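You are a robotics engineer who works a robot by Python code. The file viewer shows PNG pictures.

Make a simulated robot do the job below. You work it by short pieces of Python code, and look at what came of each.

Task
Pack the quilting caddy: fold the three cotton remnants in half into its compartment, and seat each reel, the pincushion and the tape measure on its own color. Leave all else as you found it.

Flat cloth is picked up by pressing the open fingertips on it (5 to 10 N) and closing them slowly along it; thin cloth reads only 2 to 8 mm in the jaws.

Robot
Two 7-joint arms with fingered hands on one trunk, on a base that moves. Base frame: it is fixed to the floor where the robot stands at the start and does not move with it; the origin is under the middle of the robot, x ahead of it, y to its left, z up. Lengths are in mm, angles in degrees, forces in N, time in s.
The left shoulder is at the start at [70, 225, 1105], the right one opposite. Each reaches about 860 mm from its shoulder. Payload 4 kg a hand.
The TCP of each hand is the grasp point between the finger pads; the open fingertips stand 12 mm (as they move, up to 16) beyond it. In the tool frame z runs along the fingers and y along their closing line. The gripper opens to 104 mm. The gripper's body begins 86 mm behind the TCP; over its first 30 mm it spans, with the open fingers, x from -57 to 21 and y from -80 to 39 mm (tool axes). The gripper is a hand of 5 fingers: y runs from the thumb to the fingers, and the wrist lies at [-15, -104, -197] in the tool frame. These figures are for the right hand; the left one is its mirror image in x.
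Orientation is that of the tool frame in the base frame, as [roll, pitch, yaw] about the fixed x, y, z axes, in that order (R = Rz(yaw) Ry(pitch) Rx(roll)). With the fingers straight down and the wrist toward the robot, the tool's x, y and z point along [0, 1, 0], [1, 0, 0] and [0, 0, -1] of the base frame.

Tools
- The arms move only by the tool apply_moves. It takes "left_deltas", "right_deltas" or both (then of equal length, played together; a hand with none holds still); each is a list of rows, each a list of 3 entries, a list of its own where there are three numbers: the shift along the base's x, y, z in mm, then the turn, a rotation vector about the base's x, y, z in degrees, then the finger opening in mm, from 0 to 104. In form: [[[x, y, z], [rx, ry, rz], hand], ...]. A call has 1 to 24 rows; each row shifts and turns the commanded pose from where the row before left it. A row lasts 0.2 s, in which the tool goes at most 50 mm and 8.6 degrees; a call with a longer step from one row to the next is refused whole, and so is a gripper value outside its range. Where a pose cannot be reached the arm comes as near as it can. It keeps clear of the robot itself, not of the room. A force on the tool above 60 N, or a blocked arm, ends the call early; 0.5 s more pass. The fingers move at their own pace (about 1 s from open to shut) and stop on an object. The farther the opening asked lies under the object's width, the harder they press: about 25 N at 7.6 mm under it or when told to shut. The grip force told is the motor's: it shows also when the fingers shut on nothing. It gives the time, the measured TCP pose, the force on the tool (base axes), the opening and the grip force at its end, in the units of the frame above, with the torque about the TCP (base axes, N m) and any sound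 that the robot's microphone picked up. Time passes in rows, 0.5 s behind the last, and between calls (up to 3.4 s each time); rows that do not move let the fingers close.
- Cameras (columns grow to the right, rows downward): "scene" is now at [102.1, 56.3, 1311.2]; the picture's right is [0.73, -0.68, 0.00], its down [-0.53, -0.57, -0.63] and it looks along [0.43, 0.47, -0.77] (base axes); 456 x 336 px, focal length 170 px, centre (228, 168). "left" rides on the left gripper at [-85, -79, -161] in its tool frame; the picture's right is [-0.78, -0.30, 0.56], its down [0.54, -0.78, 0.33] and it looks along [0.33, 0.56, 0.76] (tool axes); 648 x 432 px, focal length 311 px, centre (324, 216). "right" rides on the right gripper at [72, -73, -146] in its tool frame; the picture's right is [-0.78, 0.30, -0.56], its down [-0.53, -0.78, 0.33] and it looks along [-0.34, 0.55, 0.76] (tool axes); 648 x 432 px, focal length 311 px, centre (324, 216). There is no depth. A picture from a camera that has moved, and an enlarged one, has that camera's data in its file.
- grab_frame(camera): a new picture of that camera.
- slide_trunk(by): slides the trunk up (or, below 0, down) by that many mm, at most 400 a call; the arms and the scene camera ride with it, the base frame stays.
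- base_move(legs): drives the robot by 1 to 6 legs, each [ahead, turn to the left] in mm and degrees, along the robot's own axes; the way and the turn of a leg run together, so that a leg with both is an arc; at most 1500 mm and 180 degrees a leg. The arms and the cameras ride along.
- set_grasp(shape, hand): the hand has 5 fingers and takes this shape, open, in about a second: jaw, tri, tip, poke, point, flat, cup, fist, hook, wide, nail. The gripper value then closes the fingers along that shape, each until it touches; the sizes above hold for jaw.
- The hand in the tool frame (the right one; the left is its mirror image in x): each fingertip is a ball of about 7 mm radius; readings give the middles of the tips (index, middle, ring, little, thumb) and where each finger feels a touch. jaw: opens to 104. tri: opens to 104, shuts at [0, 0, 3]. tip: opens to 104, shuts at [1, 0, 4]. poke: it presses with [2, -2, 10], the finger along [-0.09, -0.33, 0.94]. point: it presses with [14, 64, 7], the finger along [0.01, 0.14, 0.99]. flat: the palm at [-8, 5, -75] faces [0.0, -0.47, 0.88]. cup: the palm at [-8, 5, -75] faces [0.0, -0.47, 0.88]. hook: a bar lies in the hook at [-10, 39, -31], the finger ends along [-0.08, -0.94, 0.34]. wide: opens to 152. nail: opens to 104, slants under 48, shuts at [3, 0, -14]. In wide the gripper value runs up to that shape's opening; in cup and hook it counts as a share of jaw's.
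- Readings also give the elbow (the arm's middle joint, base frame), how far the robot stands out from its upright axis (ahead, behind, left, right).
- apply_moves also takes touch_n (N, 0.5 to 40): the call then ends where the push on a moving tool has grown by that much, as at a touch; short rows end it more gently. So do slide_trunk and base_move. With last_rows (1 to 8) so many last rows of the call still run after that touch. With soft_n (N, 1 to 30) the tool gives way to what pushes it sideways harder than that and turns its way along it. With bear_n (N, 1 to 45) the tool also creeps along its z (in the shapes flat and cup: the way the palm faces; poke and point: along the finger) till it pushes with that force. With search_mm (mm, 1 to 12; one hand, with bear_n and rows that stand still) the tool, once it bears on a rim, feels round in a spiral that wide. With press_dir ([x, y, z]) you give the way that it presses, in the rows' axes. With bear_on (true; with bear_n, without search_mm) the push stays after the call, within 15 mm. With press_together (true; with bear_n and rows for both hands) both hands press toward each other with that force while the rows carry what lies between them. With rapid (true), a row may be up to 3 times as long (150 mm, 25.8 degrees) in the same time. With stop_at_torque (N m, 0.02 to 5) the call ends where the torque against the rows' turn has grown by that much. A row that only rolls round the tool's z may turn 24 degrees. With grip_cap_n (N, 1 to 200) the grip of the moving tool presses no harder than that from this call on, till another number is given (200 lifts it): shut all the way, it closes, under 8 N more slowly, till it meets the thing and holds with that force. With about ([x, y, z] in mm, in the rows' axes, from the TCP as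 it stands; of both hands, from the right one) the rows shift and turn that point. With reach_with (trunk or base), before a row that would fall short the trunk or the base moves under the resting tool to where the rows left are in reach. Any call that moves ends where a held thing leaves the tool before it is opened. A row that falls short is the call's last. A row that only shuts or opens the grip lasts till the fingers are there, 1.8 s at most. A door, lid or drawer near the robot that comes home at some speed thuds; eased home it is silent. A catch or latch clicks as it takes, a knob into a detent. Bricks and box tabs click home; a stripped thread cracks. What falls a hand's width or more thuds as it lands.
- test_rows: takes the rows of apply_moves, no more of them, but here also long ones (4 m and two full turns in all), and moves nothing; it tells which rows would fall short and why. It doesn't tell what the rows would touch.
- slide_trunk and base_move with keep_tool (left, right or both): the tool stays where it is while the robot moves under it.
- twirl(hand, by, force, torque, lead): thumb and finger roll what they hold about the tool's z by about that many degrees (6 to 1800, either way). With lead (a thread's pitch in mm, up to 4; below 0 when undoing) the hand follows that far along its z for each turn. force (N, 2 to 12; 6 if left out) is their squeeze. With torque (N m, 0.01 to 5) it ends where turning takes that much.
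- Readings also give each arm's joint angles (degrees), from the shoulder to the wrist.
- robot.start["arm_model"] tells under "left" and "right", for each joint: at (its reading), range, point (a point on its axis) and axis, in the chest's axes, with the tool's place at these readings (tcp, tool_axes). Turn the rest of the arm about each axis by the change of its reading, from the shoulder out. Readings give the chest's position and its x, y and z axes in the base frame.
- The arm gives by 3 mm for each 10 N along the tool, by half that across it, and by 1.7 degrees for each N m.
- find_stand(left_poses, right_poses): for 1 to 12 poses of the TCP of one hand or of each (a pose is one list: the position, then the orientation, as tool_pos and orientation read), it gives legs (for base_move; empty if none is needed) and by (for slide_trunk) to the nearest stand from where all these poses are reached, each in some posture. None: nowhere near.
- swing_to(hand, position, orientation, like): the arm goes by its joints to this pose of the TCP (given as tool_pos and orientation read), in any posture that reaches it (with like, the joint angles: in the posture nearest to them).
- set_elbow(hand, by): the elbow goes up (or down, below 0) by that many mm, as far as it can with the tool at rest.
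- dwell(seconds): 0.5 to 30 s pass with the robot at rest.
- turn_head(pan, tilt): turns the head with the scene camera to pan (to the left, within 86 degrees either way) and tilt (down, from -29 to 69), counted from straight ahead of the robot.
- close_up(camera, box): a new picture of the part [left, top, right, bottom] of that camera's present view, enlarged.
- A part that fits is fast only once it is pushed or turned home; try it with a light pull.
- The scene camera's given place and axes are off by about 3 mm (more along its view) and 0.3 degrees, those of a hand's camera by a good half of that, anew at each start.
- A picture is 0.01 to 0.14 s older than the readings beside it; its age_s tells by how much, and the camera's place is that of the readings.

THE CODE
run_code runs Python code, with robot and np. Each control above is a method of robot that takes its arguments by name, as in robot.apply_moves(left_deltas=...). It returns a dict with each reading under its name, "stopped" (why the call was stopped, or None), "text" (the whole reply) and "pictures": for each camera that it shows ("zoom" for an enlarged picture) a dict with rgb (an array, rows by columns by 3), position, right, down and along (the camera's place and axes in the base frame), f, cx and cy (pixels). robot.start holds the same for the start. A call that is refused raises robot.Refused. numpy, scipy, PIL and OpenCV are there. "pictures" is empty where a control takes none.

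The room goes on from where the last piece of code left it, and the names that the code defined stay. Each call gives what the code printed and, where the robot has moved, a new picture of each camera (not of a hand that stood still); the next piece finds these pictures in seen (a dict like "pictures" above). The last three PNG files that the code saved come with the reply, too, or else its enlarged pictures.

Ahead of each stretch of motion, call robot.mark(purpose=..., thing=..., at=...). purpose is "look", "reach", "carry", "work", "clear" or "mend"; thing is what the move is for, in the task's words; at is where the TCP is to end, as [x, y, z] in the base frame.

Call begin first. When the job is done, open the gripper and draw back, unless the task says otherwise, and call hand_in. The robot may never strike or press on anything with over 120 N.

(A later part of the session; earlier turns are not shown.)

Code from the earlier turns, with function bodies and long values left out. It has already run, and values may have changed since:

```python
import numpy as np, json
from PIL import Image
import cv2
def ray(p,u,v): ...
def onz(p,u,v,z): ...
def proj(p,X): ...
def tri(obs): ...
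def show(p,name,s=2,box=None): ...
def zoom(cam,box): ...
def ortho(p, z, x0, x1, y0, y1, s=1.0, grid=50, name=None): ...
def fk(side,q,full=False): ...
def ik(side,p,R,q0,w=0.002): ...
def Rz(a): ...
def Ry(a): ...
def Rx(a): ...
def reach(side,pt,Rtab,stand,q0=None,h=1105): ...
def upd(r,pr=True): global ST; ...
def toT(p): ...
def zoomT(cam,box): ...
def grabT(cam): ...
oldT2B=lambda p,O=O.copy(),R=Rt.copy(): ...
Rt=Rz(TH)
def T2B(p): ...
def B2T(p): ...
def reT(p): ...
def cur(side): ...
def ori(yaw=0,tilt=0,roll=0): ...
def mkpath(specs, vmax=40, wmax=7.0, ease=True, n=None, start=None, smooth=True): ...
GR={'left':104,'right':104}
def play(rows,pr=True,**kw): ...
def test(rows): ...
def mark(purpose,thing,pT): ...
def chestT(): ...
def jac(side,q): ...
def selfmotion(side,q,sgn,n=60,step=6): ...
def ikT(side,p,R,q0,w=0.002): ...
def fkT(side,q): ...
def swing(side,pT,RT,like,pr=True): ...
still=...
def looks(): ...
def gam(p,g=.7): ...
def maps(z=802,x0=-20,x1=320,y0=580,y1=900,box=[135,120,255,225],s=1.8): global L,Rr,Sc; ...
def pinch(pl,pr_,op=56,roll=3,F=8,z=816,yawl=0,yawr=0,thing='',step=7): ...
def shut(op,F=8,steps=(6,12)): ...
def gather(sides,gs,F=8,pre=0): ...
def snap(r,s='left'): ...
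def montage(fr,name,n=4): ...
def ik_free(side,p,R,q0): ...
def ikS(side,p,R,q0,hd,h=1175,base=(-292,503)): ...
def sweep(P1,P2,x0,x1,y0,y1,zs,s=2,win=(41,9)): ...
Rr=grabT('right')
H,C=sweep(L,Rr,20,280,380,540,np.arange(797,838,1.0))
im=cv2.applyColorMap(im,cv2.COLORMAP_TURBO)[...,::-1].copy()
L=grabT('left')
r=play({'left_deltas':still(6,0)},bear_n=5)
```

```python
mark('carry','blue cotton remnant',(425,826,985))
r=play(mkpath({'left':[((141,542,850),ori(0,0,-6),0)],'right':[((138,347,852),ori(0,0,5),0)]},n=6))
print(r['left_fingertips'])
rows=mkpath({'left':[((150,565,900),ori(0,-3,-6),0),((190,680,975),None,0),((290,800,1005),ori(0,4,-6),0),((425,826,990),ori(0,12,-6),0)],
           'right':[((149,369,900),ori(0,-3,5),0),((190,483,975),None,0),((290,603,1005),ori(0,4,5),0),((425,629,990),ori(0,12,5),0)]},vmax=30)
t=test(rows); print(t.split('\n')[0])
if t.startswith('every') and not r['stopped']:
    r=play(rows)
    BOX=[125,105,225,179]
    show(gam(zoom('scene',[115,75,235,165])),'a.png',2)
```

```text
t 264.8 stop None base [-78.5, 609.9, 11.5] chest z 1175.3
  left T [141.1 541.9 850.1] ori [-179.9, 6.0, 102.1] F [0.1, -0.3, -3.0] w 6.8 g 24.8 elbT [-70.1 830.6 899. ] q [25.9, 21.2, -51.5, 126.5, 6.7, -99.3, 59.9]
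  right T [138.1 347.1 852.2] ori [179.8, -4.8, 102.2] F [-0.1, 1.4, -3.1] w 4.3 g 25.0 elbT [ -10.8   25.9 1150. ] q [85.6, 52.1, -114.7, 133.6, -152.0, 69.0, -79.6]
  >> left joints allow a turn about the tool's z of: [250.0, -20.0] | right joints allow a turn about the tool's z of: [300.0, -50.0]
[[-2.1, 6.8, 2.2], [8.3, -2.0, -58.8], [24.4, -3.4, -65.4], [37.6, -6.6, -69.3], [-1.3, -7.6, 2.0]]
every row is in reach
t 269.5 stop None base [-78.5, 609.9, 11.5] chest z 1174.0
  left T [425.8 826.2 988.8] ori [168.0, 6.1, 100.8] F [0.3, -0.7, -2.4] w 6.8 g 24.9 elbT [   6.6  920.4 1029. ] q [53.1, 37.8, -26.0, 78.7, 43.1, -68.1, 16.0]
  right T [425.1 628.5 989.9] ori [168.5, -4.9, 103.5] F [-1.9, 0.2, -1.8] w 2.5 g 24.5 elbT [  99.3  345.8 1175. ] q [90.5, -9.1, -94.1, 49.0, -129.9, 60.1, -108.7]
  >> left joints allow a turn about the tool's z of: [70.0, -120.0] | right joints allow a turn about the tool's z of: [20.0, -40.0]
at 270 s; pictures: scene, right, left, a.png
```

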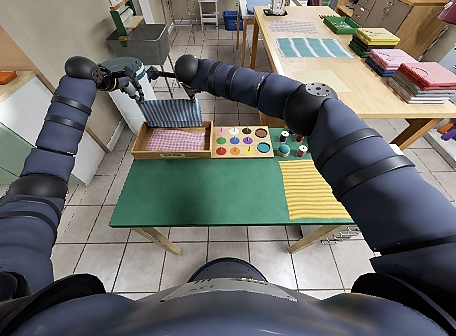

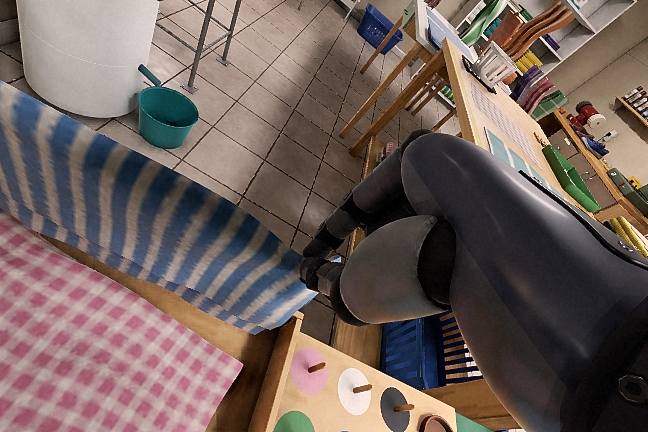

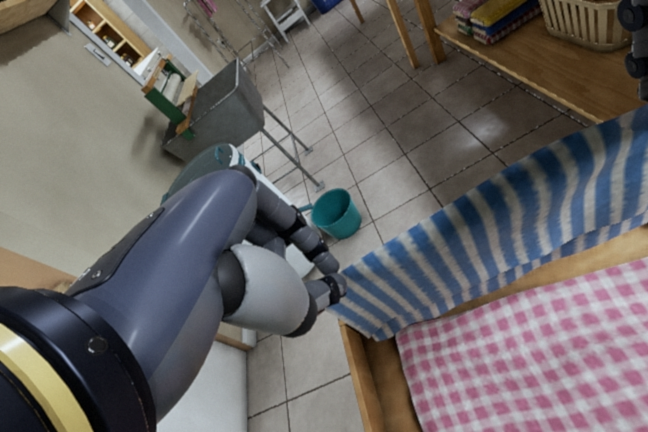

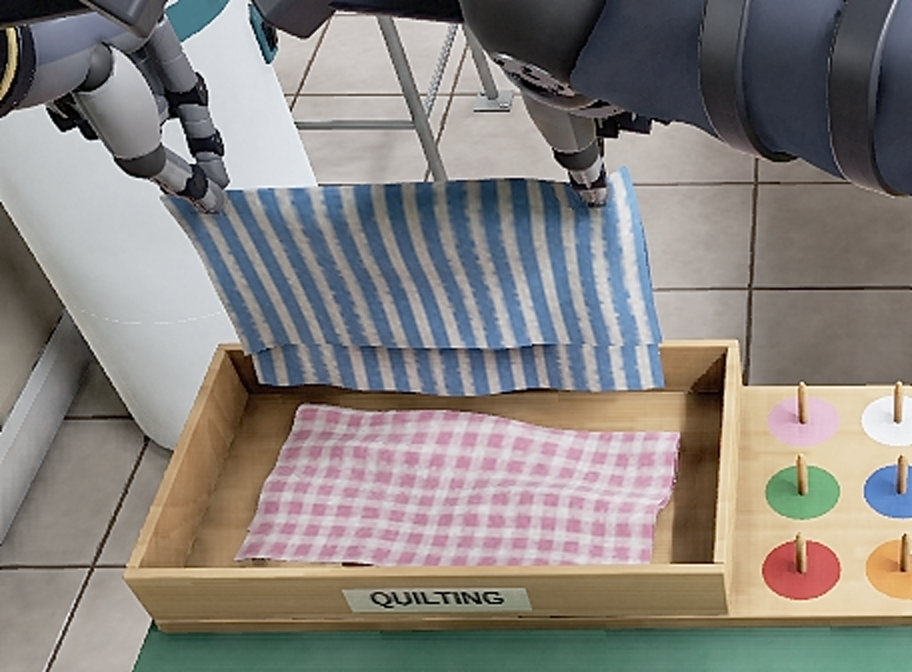

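```python
for _ in range(3): robot.grab_frame(camera='left')
Lz=zoomT('left',[300,240,480,360]); Rz_=zoomT('right',[170,240,350,360]); Sc=zoomT('scene',[130,90,210,149])
Image.fromarray(np.hstack([gam(Lz),gam(Rz_)])).save('a.png'); show(gam(Sc),'c.png',2)
```

```text
at 273 s; pictures: a.png, c.png
```

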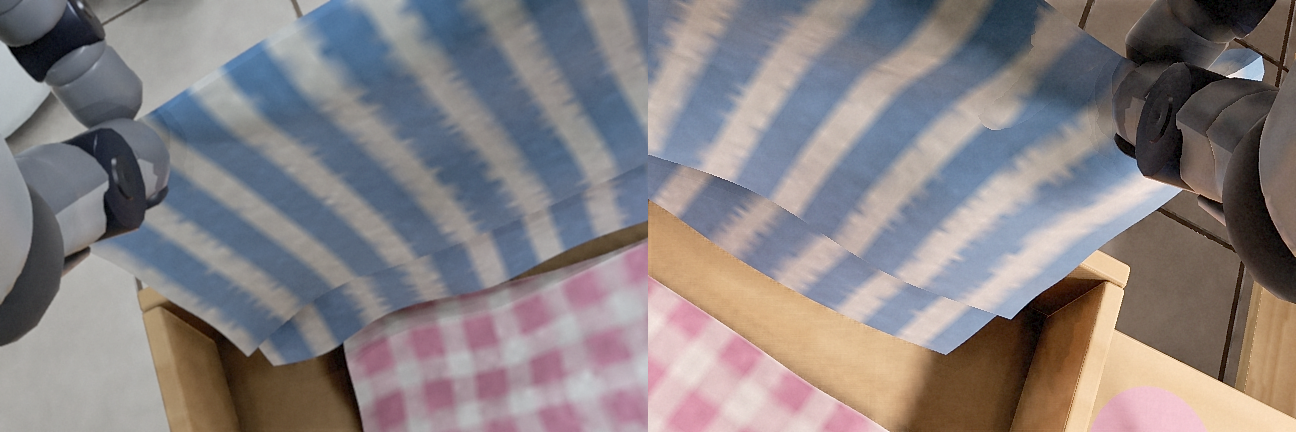

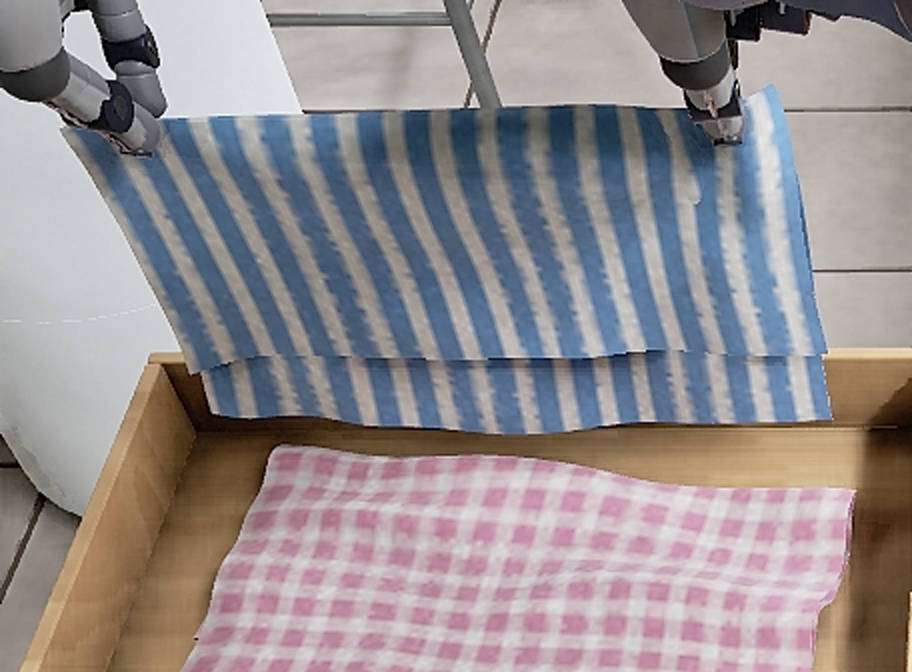

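```python
print('NL',tri([(Lz,249,356),(Sc,190/2,374/2)])); print('FL',tri([(Lz,274,365),(Sc,213/2,414/2)]))
print('NR',tri([(Rz_,1010-648,319),(Sc,828/2,354/2)])); print('FR',tri([(Rz_,946-648,354),(Sc,832/2,420/2)]))
```

```text
NL (array([428.6, 853.9, 872.4]), array([1.3, 1.3]))
FL (array([434.7, 856.3, 847.1]), array([1.2, 1.2]))
NR (array([428.5, 606.7, 879.9]), array([0.1, 0.1]))
FR (array([428.1, 609. , 847.3]), array([0.3, 0.3]))
at 273 s; pictures: none, as the robot has not moved
```

```python
def laypath(bl,br,dz=0,da=0):
    pts=[(444,978,12),(442,956,12),(418,935,12),(380,900,10),(345,872,8),(317,854,5)]
    return {'left':[((a+da,bl,z+dz),ori(0,t,-6),0) for a,z,t in pts],'right':[((a+da,br,z+dz),ori(0,t,5),0) for a,z,t in pts]}
mark('work','blue cotton remnant',(317,824,854))
rows=mkpath(laypath(824,627),vmax=16)
t=test(rows); print(t.split('\n')[0])
if t.startswith('every'):
    r=play(rows)
    maps(z=816,x0=260,x1=500,y0=560,y1=900,box=BOX,s=1.9); show(gam(Sc),'a.png',2)
```

```text
every row is in reach
t 276.8 stop None base [-78.5, 609.9, 11.5] chest z 1174.4
  left T [316.2 824.  854.9] ori [174.8, 5.9, 102.0] F [1.0, 0.0, -1.3] w 6.8 g 25.2 elbT [-92.6 958.2 974. ] q [27.4, 46.0, -22.9, 97.0, 40.7, -63.4, 25.6]
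  right T [317.1 627.6 854. ] ori [174.8, -5.2, 102.6] F [0.9, 2.1, -0.8] w 2.5 g 25.4 elbT [  96.9  306.4 1100. ] q [77.4, -2.2, -97.8, 71.4, -142.5, 67.8, -90.8]
  >> left joints allow a turn about the tool's z of: [130.0, -90.0] | right joints allow a turn about the tool's z of: [40.0, -50.0]
at 277 s; pictures: scene, right, left, b.png, c.png, a.png
```

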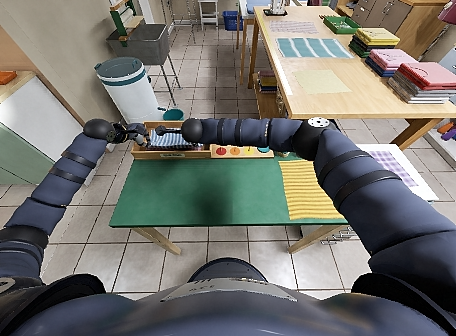

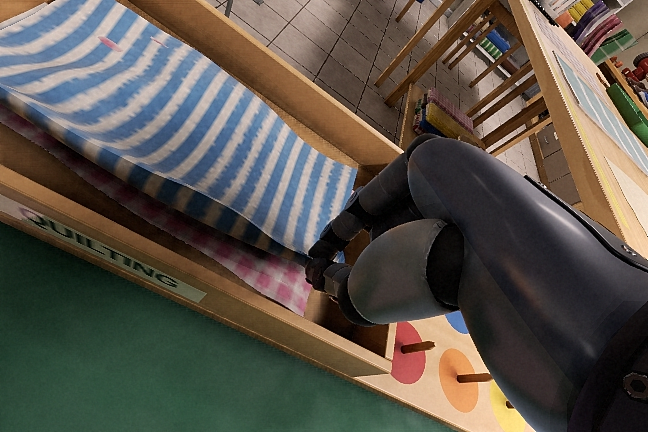

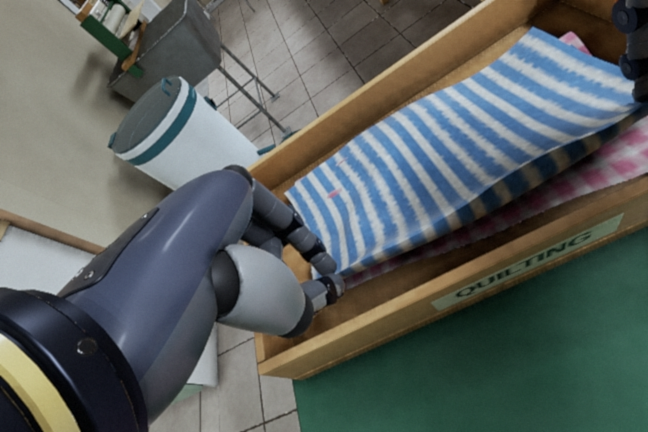

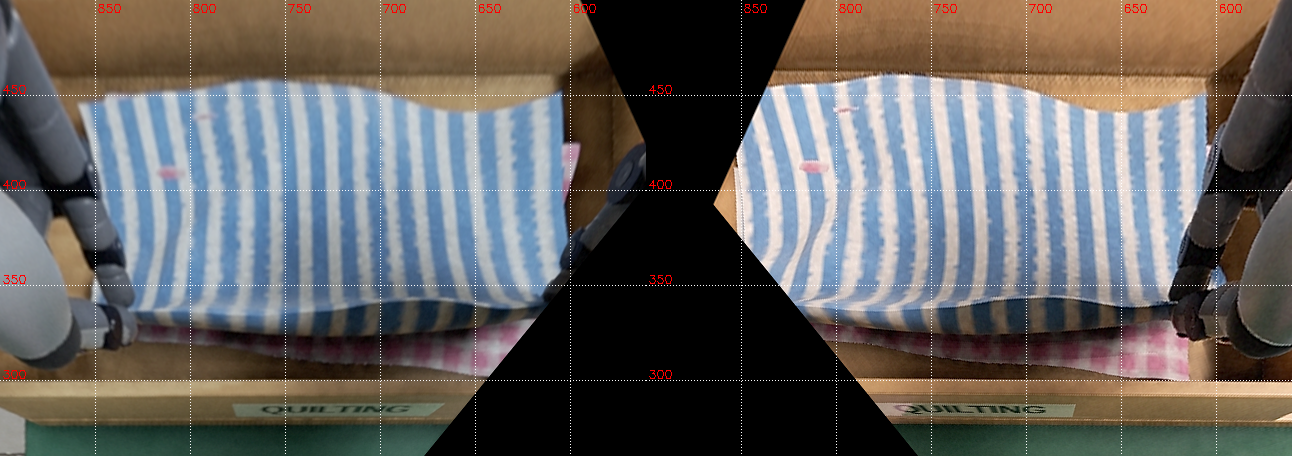

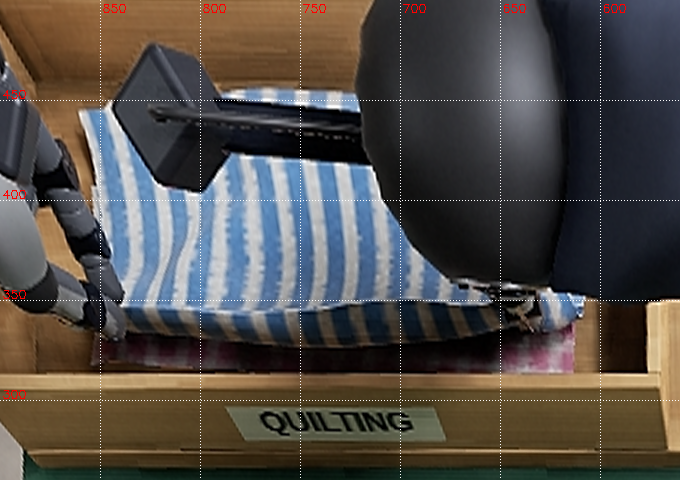

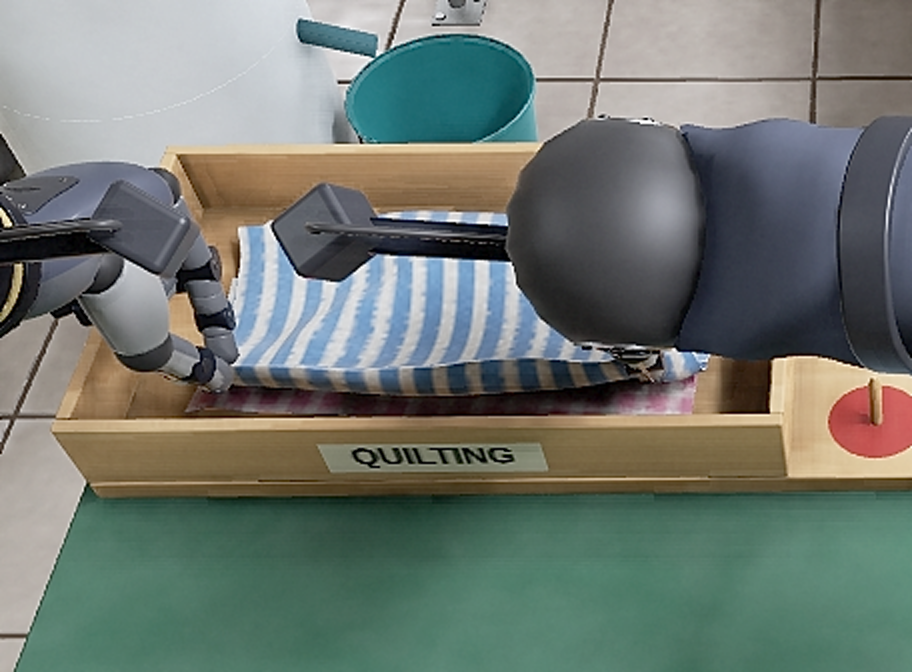

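```python
r=play(mkpath({'left':[((303,824,859),ori(0,2,-6),0)],'right':[((303,627,859),ori(0,2,5),0)]},n=3,ease=False),pr=False)
mark('clear','blue cotton remnant',(300,800,925))
r=play({'left_deltas':[[[0,0,1],[0,0,0],16],[[0,0,1],[0,0,0],20],[[0,0,2],[0,0,0],24]],'right_deltas':[[[0,0,1],[0,0,0],16],[[0,0,1],[0,0,0],20],[[0,0,2],[0,0,0],24]]},pr=False)
r=play(mkpath({'left':[((303,822,890),None,40),((305,790,930),ori(0,0,-6),60)],'right':[((303,625,890),None,40),((300,570,930),ori(0,0,5),60)]},vmax=25))
maps(z=816,x0=260,x1=500,y0=560,y1=900,box=BOX,s=1.9); show(gam(Sc),'a.png',2)
```

```text
>> left joints allow a turn about the tool's z of: [140.0, -80.0] | right joints allow a turn about the tool's z of: [40.0, -50.0]
  >> left joints allow a turn about the tool's z of: [140.0, -80.0] | right joints allow a turn about the tool's z of: [40.0, -50.0]
t 280.8 stop None base [-78.5, 609.9, 11.5] chest z 1175.3
  left T [304.3 789.8 929.6] ori [179.7, 6.3, 102.1] F [1.0, -0.1, -0.3] w 60.5 g 0.1 elbT [-55.1 952.  997. ] q [37.8, 44.8, -24.5, 102.3, 44.8, -80.5, 29.7]
  right T [299.9 569.5 929.2] ori [179.8, -5.2, 102.2] F [-0.6, 2.3, -2.0] w 58.7 g 0.1 elbT [ 103.2  240.6 1141. ] q [84.0, 9.3, -91.4, 86.1, -131.8, 75.6, -96.2]
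  >> left joints allow a turn about the tool's z of: [140.0, -160.0] | right joints allow a turn about the tool's z of: [80.0, -50.0]
at 281 s; pictures: scene, right, left, b.png, c.png, a.png
```

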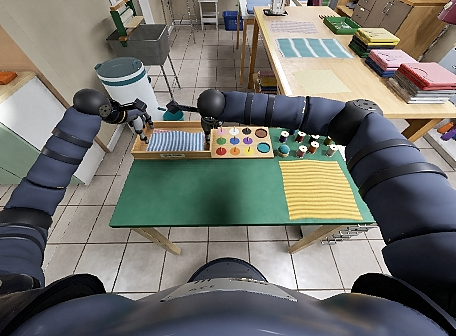

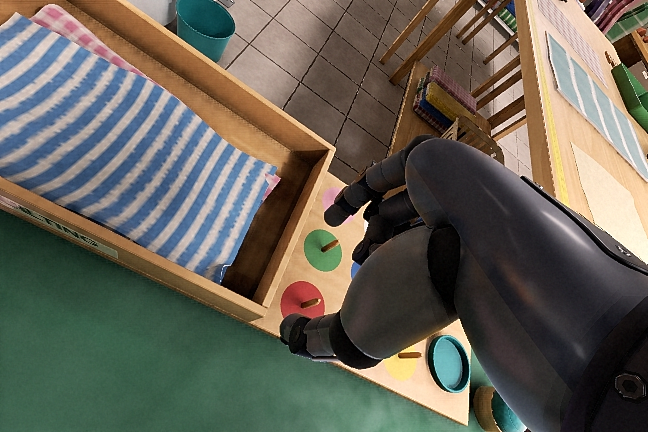

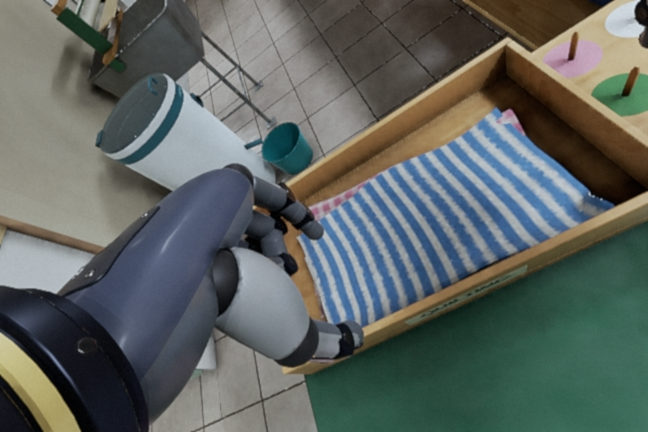

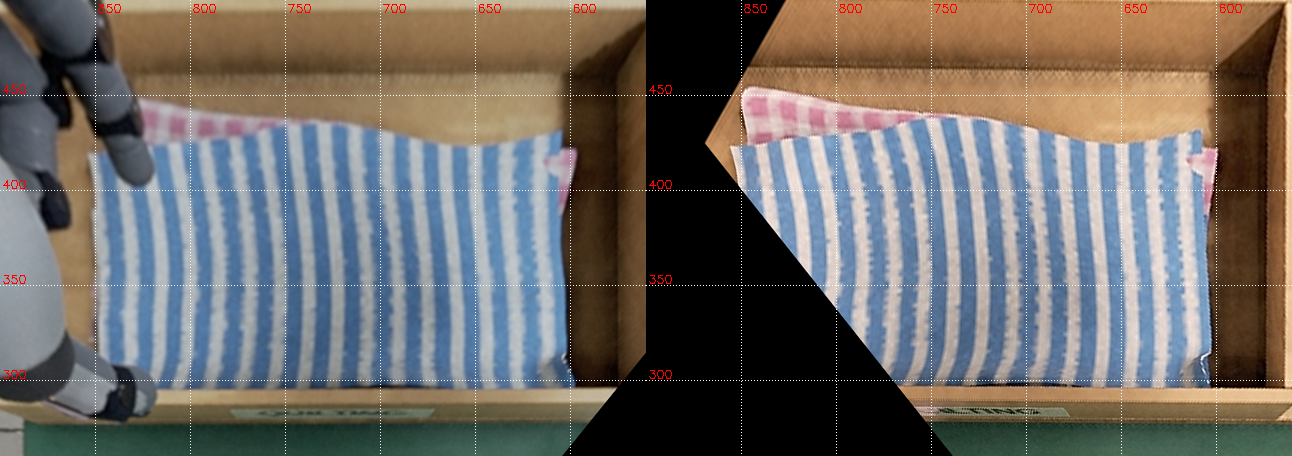

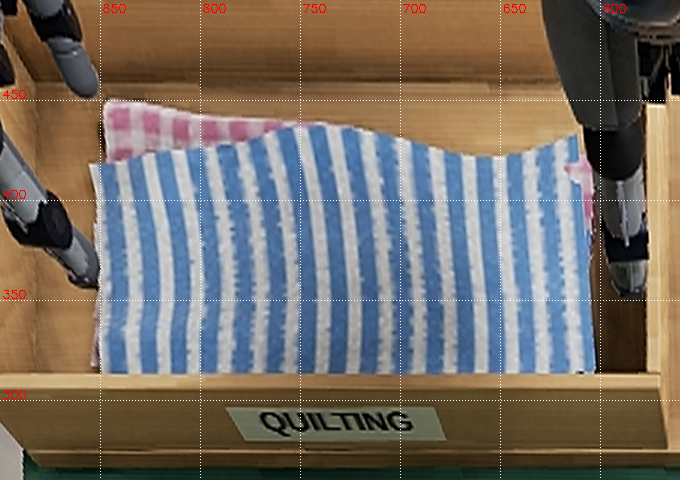

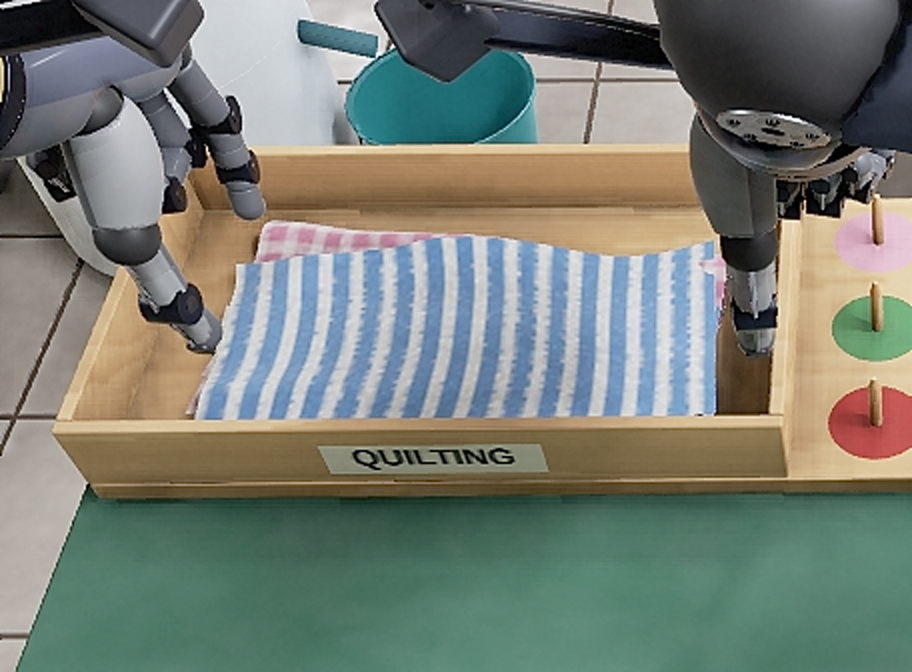

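```python
Y=zoomT('scene',[270,150,375,228]); ortho(Y,801,-20,300,0,320,2.5,50,'a.png')
Rb=zoomT('scene',[270,110,350,169]); show(Rb,'c.png',2)
yp={'left':[((260,520,925),None,70),((152,256,860),ori(-1,0,-6),70),((152,256,813),None,70)],'right':[((255,310,925),None,70),((150,56,860),ori(-1,0,5),70),((150,56,813),None,70)]}
print(test(mkpath(yp,vmax=45)))
```

```text
every row is in reach
left fingertips at the last pose, as now bent (base frame): [[443.0, 469.0, 809.0], [401.0, 475.0, 859.0], [395.0, 491.0, 865.0], [392.0, 502.0, 871.0], [371.0, 455.0, 810.0]]
right fingertips at the last pose, as now bent (base frame): [[484.0, 274.0, 809.0], [446.0, 253.0, 860.0], [447.0, 236.0, 866.0], [448.0, 224.0, 872.0], [410.0, 260.0, 810.0]]
at 281 s; pictures: scene, a.png, c.png
```

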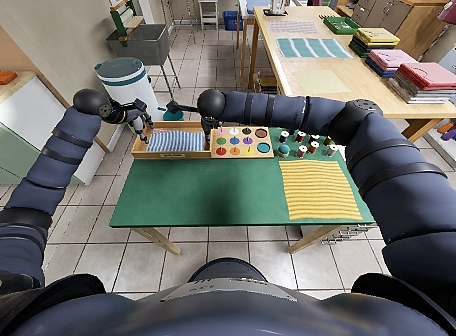

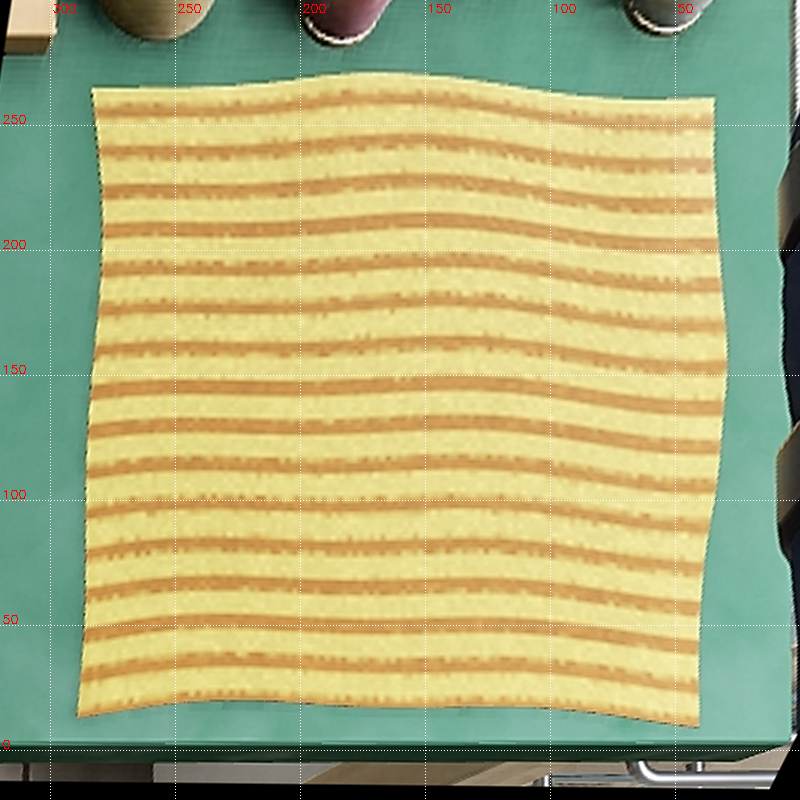

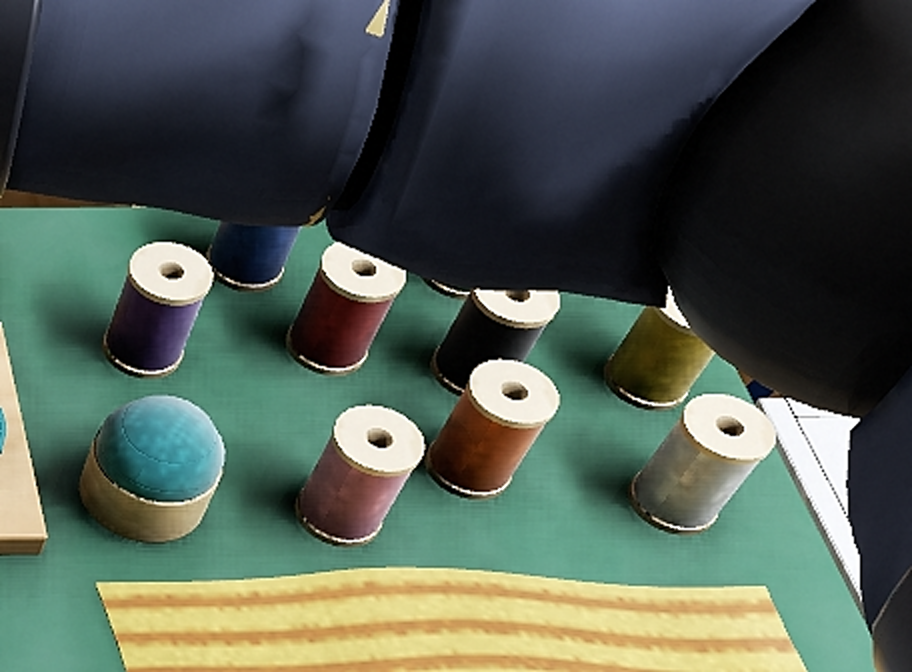

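```python
mark('reach','yellow cotton remnant',(156.5,256,815))
rows=mkpath({'left':[((260,520,925),None,70),((170,290,890),None,70),((156.5,256,840),ori(-1,0,-6),70)],'right':[((255,310,925),None,70),((165,90,890),None,70),((151.5,56,840),ori(-1,0,5),70)]},vmax=45)
st={'left':(np.array([156.5,256,840]),ori(-1,0,-6)),'right':(np.array([151.5,56,840]),ori(-1,0,5))}
r2=mkpath({'left':[((156,256,811),None,70),((156,262,870),None,0),((175,380,960),ori(0,-3,-6),0),((215,620,1000),None,0),((300,800,1005),ori(0,4,-6),0),((440,826,990),ori(0,12,-6),0)],
           'right':[((151,56,811),None,70),((152,62,870),None,0),((175,180,960),ori(0,-3,5),0),((215,420,1000),None,0),((300,600,1005),ori(0,4,5),0),((440,626,990),ori(0,12,5),0)]},vmax=48,start=st)
t=test({k:rows[k]+r2[k] for k in rows}); print(t.split('\n')[0])
if t.startswith('every'):
    r=play(rows)
    maps(z=801,x0=-20,x1=320,y0=0,y1=320,box=[260,140,380,230])
```

```text
every row is in reach
t 284.2 stop None base [-78.5, 609.9, 11.5] chest z 1174.8
  left T [156.7 255.7 840.2] ori [-180.0, 5.6, 101.3] F [1.2, 0.0, -0.9] w 72.7 g 0.1 elbT [  52.5  602.5 1035. ] q [62.9, -18.1, -89.7, 75.1, 25.6, -88.4, 94.3]
  right T [151.4  55.9 840. ] ori [-180.0, -4.8, 101.2] F [0.7, 0.4, -0.5] w 69.5 g 0.0 elbT [-222.3  -53.2 1169. ] q [74.7, 92.3, -101.4, 111.4, -118.3, 30.0, -143.6]
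  >> left joints allow a turn about the tool's z of: [130.0, 0.0] | right joints allow a turn about the tool's z of: [330.0, 0.0]
at 284 s; pictures: scene, right, left, b.png, c.png
```

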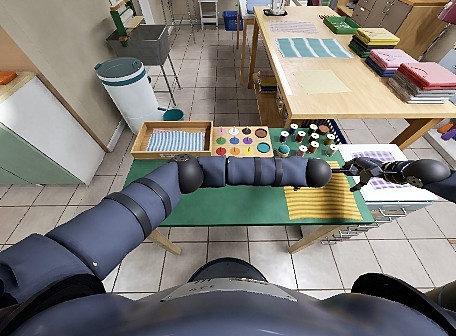

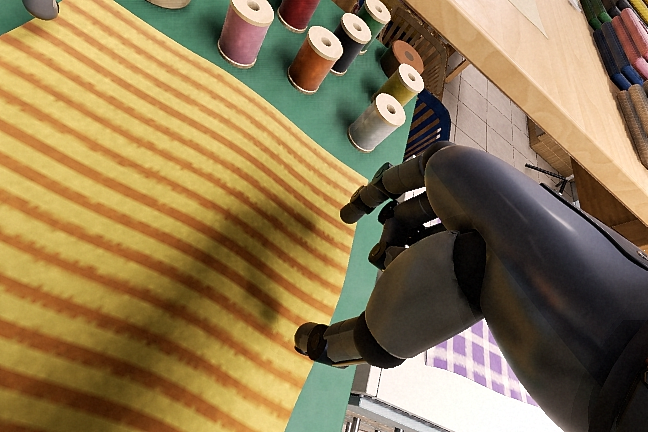

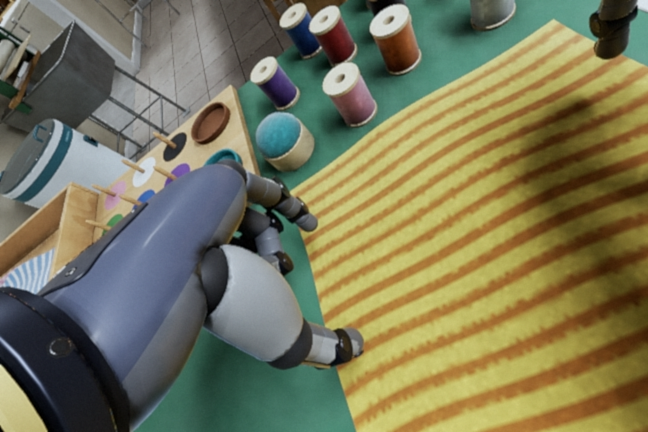

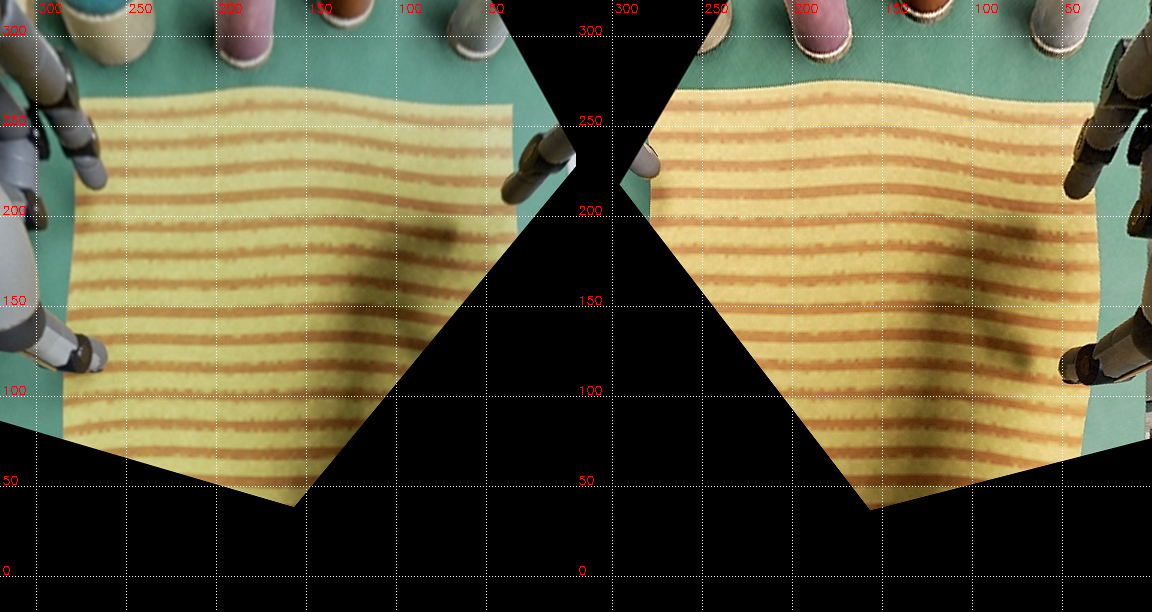

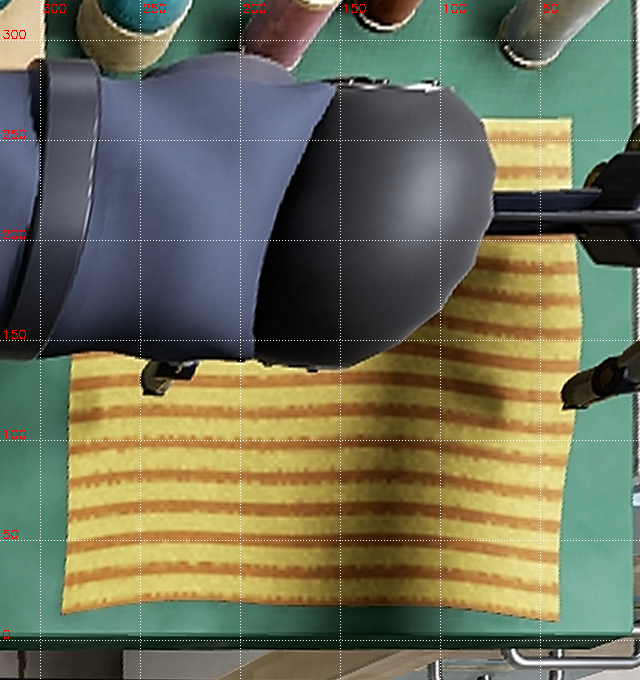

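```python
VL=zoomT('left',[235,0,535,200]); VR=zoomT('right',[190,0,450,173])
rows=mkpath({'left':[((155.5,256,815),None,70)],'right':[((151.5,56,815),None,70)]},n=3)
t=test(rows); print(t.split('\n')[0])
if t.startswith('every'):
    r=play(rows,pr=False)
    r=play({'left_deltas':still(4,70),'right_deltas':still(4,70)},bear_n=7)
    print(r['left_fingertips'],r['right_fingertips'])
    mark('work','yellow cotton remnant',(155.5,256,812))
    rows=[[[0,0,0],[0,0,0],float(g)] for g in (63,56,49,42,35,28,21,14,7,0,0)]
    r=play({'left_deltas':rows,'right_deltas':rows},bear_n=7)
    if r['stopped']: r=play({'left_deltas':still(6,0),'right_deltas':still(6,0)},bear_n=5)
    print(r['left_fingertips'],r['right_fingertips'])
    maps(z=801,x0=-20,x1=320,y0=0,y1=320,box=[260,140,380,230]); looks()
```

```text
every row is in reach
  >> left joints allow a turn about the tool's z of: [80.0, 0.0] | right joints allow a turn about the tool's z of: [330.0, 0.0]
t 286.6 stop None base [-78.5, 609.9, 11.5] chest z 1174.9
  left T [154.3 255.3 812.5] ori [180.0, 5.9, 101.2] F [-1.7, 0.8, 8.6] w 63.4 g 2.6 elbT [  45.2  602.  1021. ] q [60.0, -18.3, -91.5, 72.4, 23.3, -85.2, 94.8]
  right T [152.   57.1 812.7] ori [179.9, -4.6, 101.2] F [-1.0, -0.8, 7.0] w 69.1 g 0.0 elbT [-208.   -53.3 1164. ] q [71.8, 89.6, -103.3, 108.7, -124.2, 26.1, -138.2]
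  >> left_mean force: [-0.61, 0.51, 4.86] | right_mean force: [-0.36, -0.25, 5.19] | left joints allow a turn about the tool's z of: [80.0, 0.0] | right joints allow a turn about the tool's z of: [330.0, 0.0]
[[0.3, 36.8, 3.6], [8.7, -4.0, -52.2], [25.7, -6.8, -60.5], [36.5, -6.7, -65.8], [0.1, -40.6, 2.8]] [[-0.6, 42.3, 3.8], [-9.0, -3.4, -47.3], [-25.3, -6.8, -54.4], [-36.3, -7.7, -62.1], [-1.2, -42.7, 2.9]]
t 288.1 stop stopped in row 2 (left hand): the held thing left the tool; the commanded pose is now the measured one base [-78.5, 609.9, 11.5] chest z 1174.7
  left T [153.4 255.1 812.3] ori [179.8, 5.8, 101.2] F [-3.3, -0.8, 4.4] w 61.6 g 0.1 elbT [  45.2  602.  1021. ] q [60.0, -18.3, -91.6, 72.7, 23.1, -85.4, 95.0]
  right T [152.   58.3 812.5] ori [179.9, -4.8, 101.2] F [-0.5, 0.0, 1.3] w 22.0 g 2.3 elbT [-208.   -53.3 1164. ] q [71.7, 89.6, -103.2, 108.9, -124.4, 26.1, -138.0]
  >> left_mean force: [-2.33, 0.24, 5.71] | right_mean force: [-1.3, 0.62, 4.44] | left joints allow a turn about the tool's z of: [80.0, 0.0] | right joints allow a turn about the tool's z of: [330.0, 0.0] | stopped in row 2 (left hand): the held thing left the tool; the commanded pose is now the measured one
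t 290.5 stop stopped in row 1 (right hand): the force on the tool passed its limit at 80 N (the readings are from after the stop); the commanded pose is now the measured one base [-78.5, 609.9, 11.5] chest z 1174.7
  left T [154.3 254.1 813. ] ori [-179.7, 5.9, 101.2] F [-0.6, 0.9, 0.9] w 55.4 g 0.1 elbT [  45.   601.1 1021. ] q [59.9, -18.5, -91.2, 72.3, 23.4, -85.4, 94.6]
  right T [154.4  58.7 812.5] ori [179.6, -4.8, 101.2] F [11.2, 6.5, 1.7] w 3.6 g 24.7 elbT [-206.8  -52.5 1163. ] q [71.5, 89.4, -103.1, 108.8, -124.9, 25.8, -137.4]
  >> left joints allow a turn about the tool's z of: [80.0, 0.0] | right joints allow a turn about the tool's z of: [330.0, 0.0] | stops so far: 1, the hardest at 80 N | stopped in row 1 (right hand): the force on the tool passed its limit at 80 N (the readings are from after the stop); the commanded pose is now the measured one
[[0.0, 35.0, 4.6], [9.2, -4.3, -47.2], [23.3, -6.5, -55.2], [35.9, -7.9, -62.3], [0.3, -34.0, 2.0]] [[2.4, 4.9, 3.2], [-8.4, -2.3, -58.9], [-25.1, -4.3, -65.1], [-36.7, -5.5, -70.9], [-1.9, -7.3, 1.5]]
at 294 s; hardest force stop 80 N; pictures: scene, right, left, b.png, c.png, a.png
```

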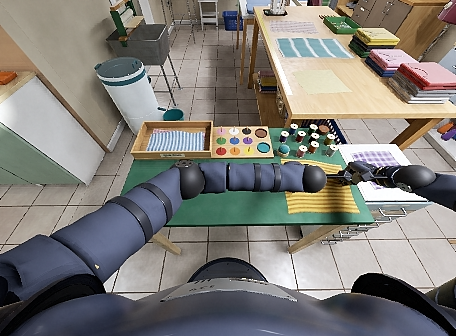

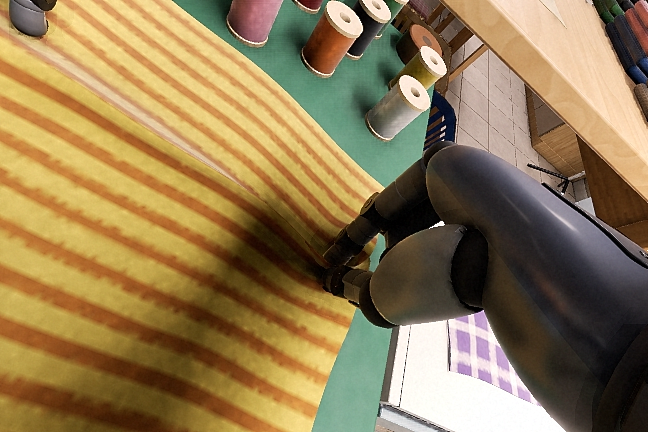

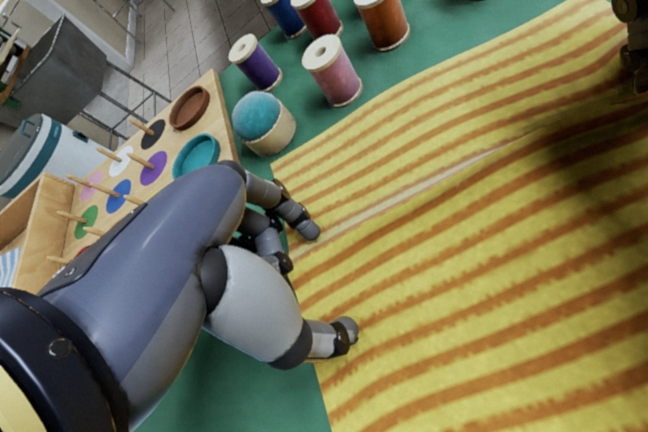

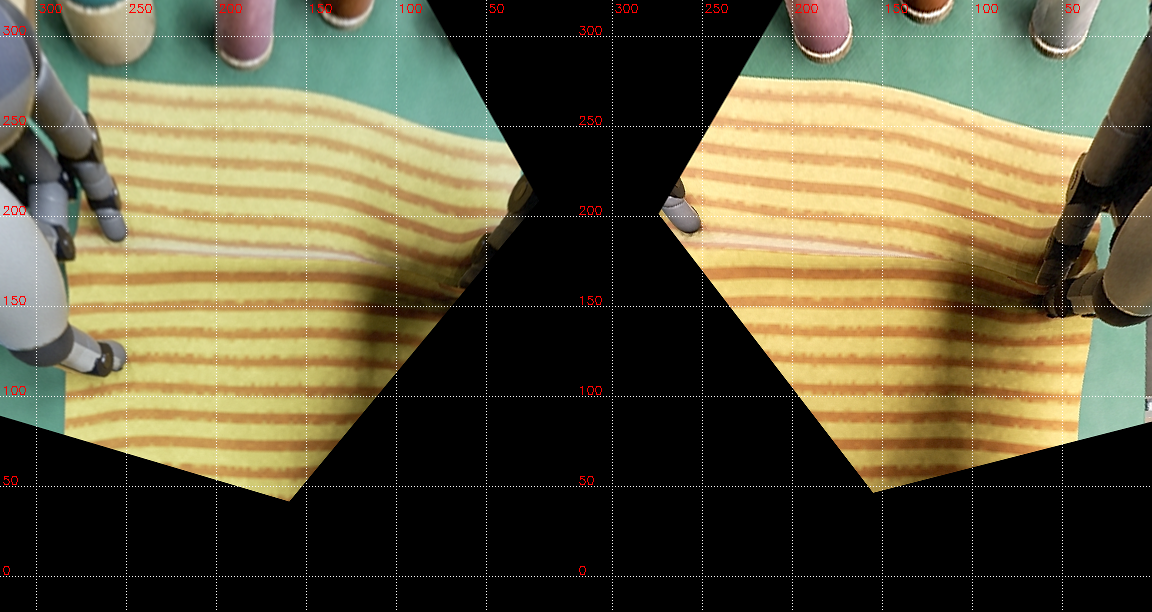

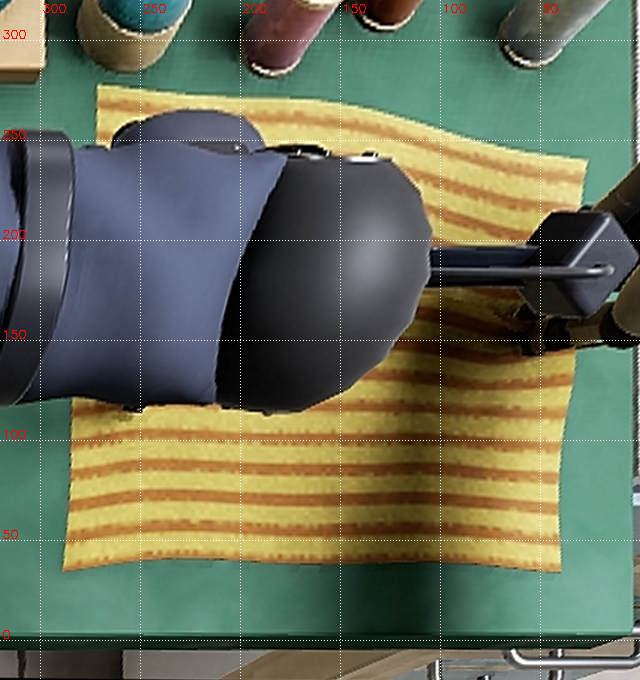

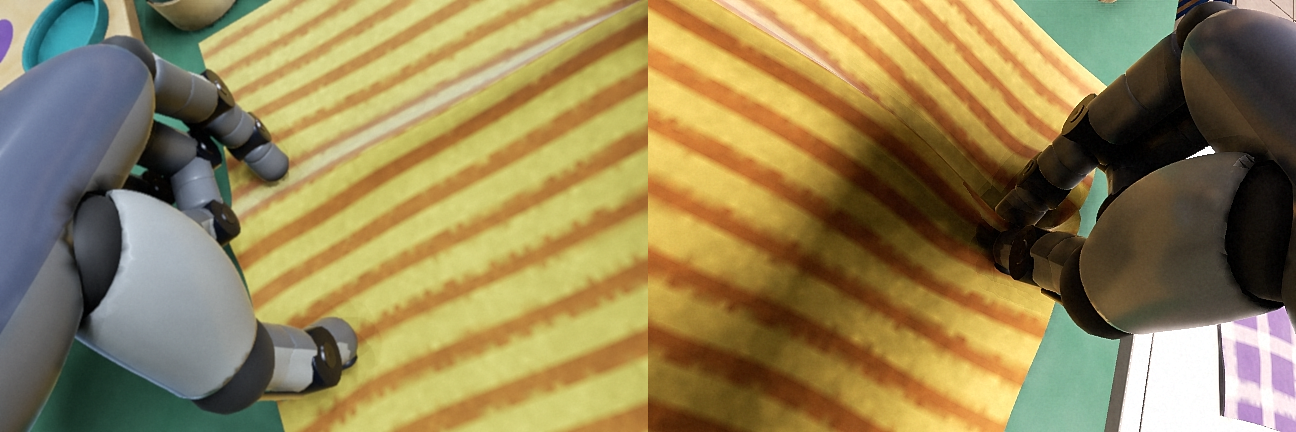

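```python
mark('mend','yellow cotton remnant',(168,255,815))
GR['left']=60; GR['right']=0
r=play(mkpath({'left':[((156,255,824),None,60),((168,255,824),ori(-2,0,-6),60),((168,255,817),None,60)],'right':[((154,58,820),None,0),((157,58,826),None,0),((158,58,828),None,0)]},n=6,ease=False))
print(r['left_fingertips'],r['right_fingertips'])
maps(z=801,x0=-20,x1=320,y0=0,y1=320,box=[260,140,380,230]); looks()
```

```text
t 296.8 stop None base [-78.5, 609.9, 11.5] chest z 1174.8
  left T [169.5 254.8 817.1] ori [179.9, 5.8, 100.3] F [-0.2, -0.4, -0.7] w 56.9 g 0.1 elbT [  47.6  603.6 1024. ] q [60.7, -18.0, -90.1, 71.1, 23.6, -83.8, 92.2]
  right T [158.9  57.5 828.5] ori [179.7, -4.8, 101.2] F [-0.8, 0.8, -3.3] w 1.8 g 24.3 elbT [-210.9  -52.6 1166. ] q [72.7, 90.3, -101.1, 109.6, -120.9, 28.3, -141.0]
  >> left joints allow a turn about the tool's z of: [120.0, 0.0] | right joints allow a turn about the tool's z of: [330.0, 0.0] | stops so far: 1, the hardest at 80 N
[[0.2, 36.5, 3.2], [9.2, -4.3, -47.2], [23.3, -6.5, -55.2], [35.9, -7.9, -62.3], [-0.4, -37.7, 3.6]] [[2.3, 3.3, 2.7], [-8.4, -2.3, -58.9], [-25.1, -4.3, -65.1], [-36.7, -5.5, -70.9], [-3.4, -7.0, 2.8]]
at 297 s; pictures: scene, right, left, b.png, c.png, a.png
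```

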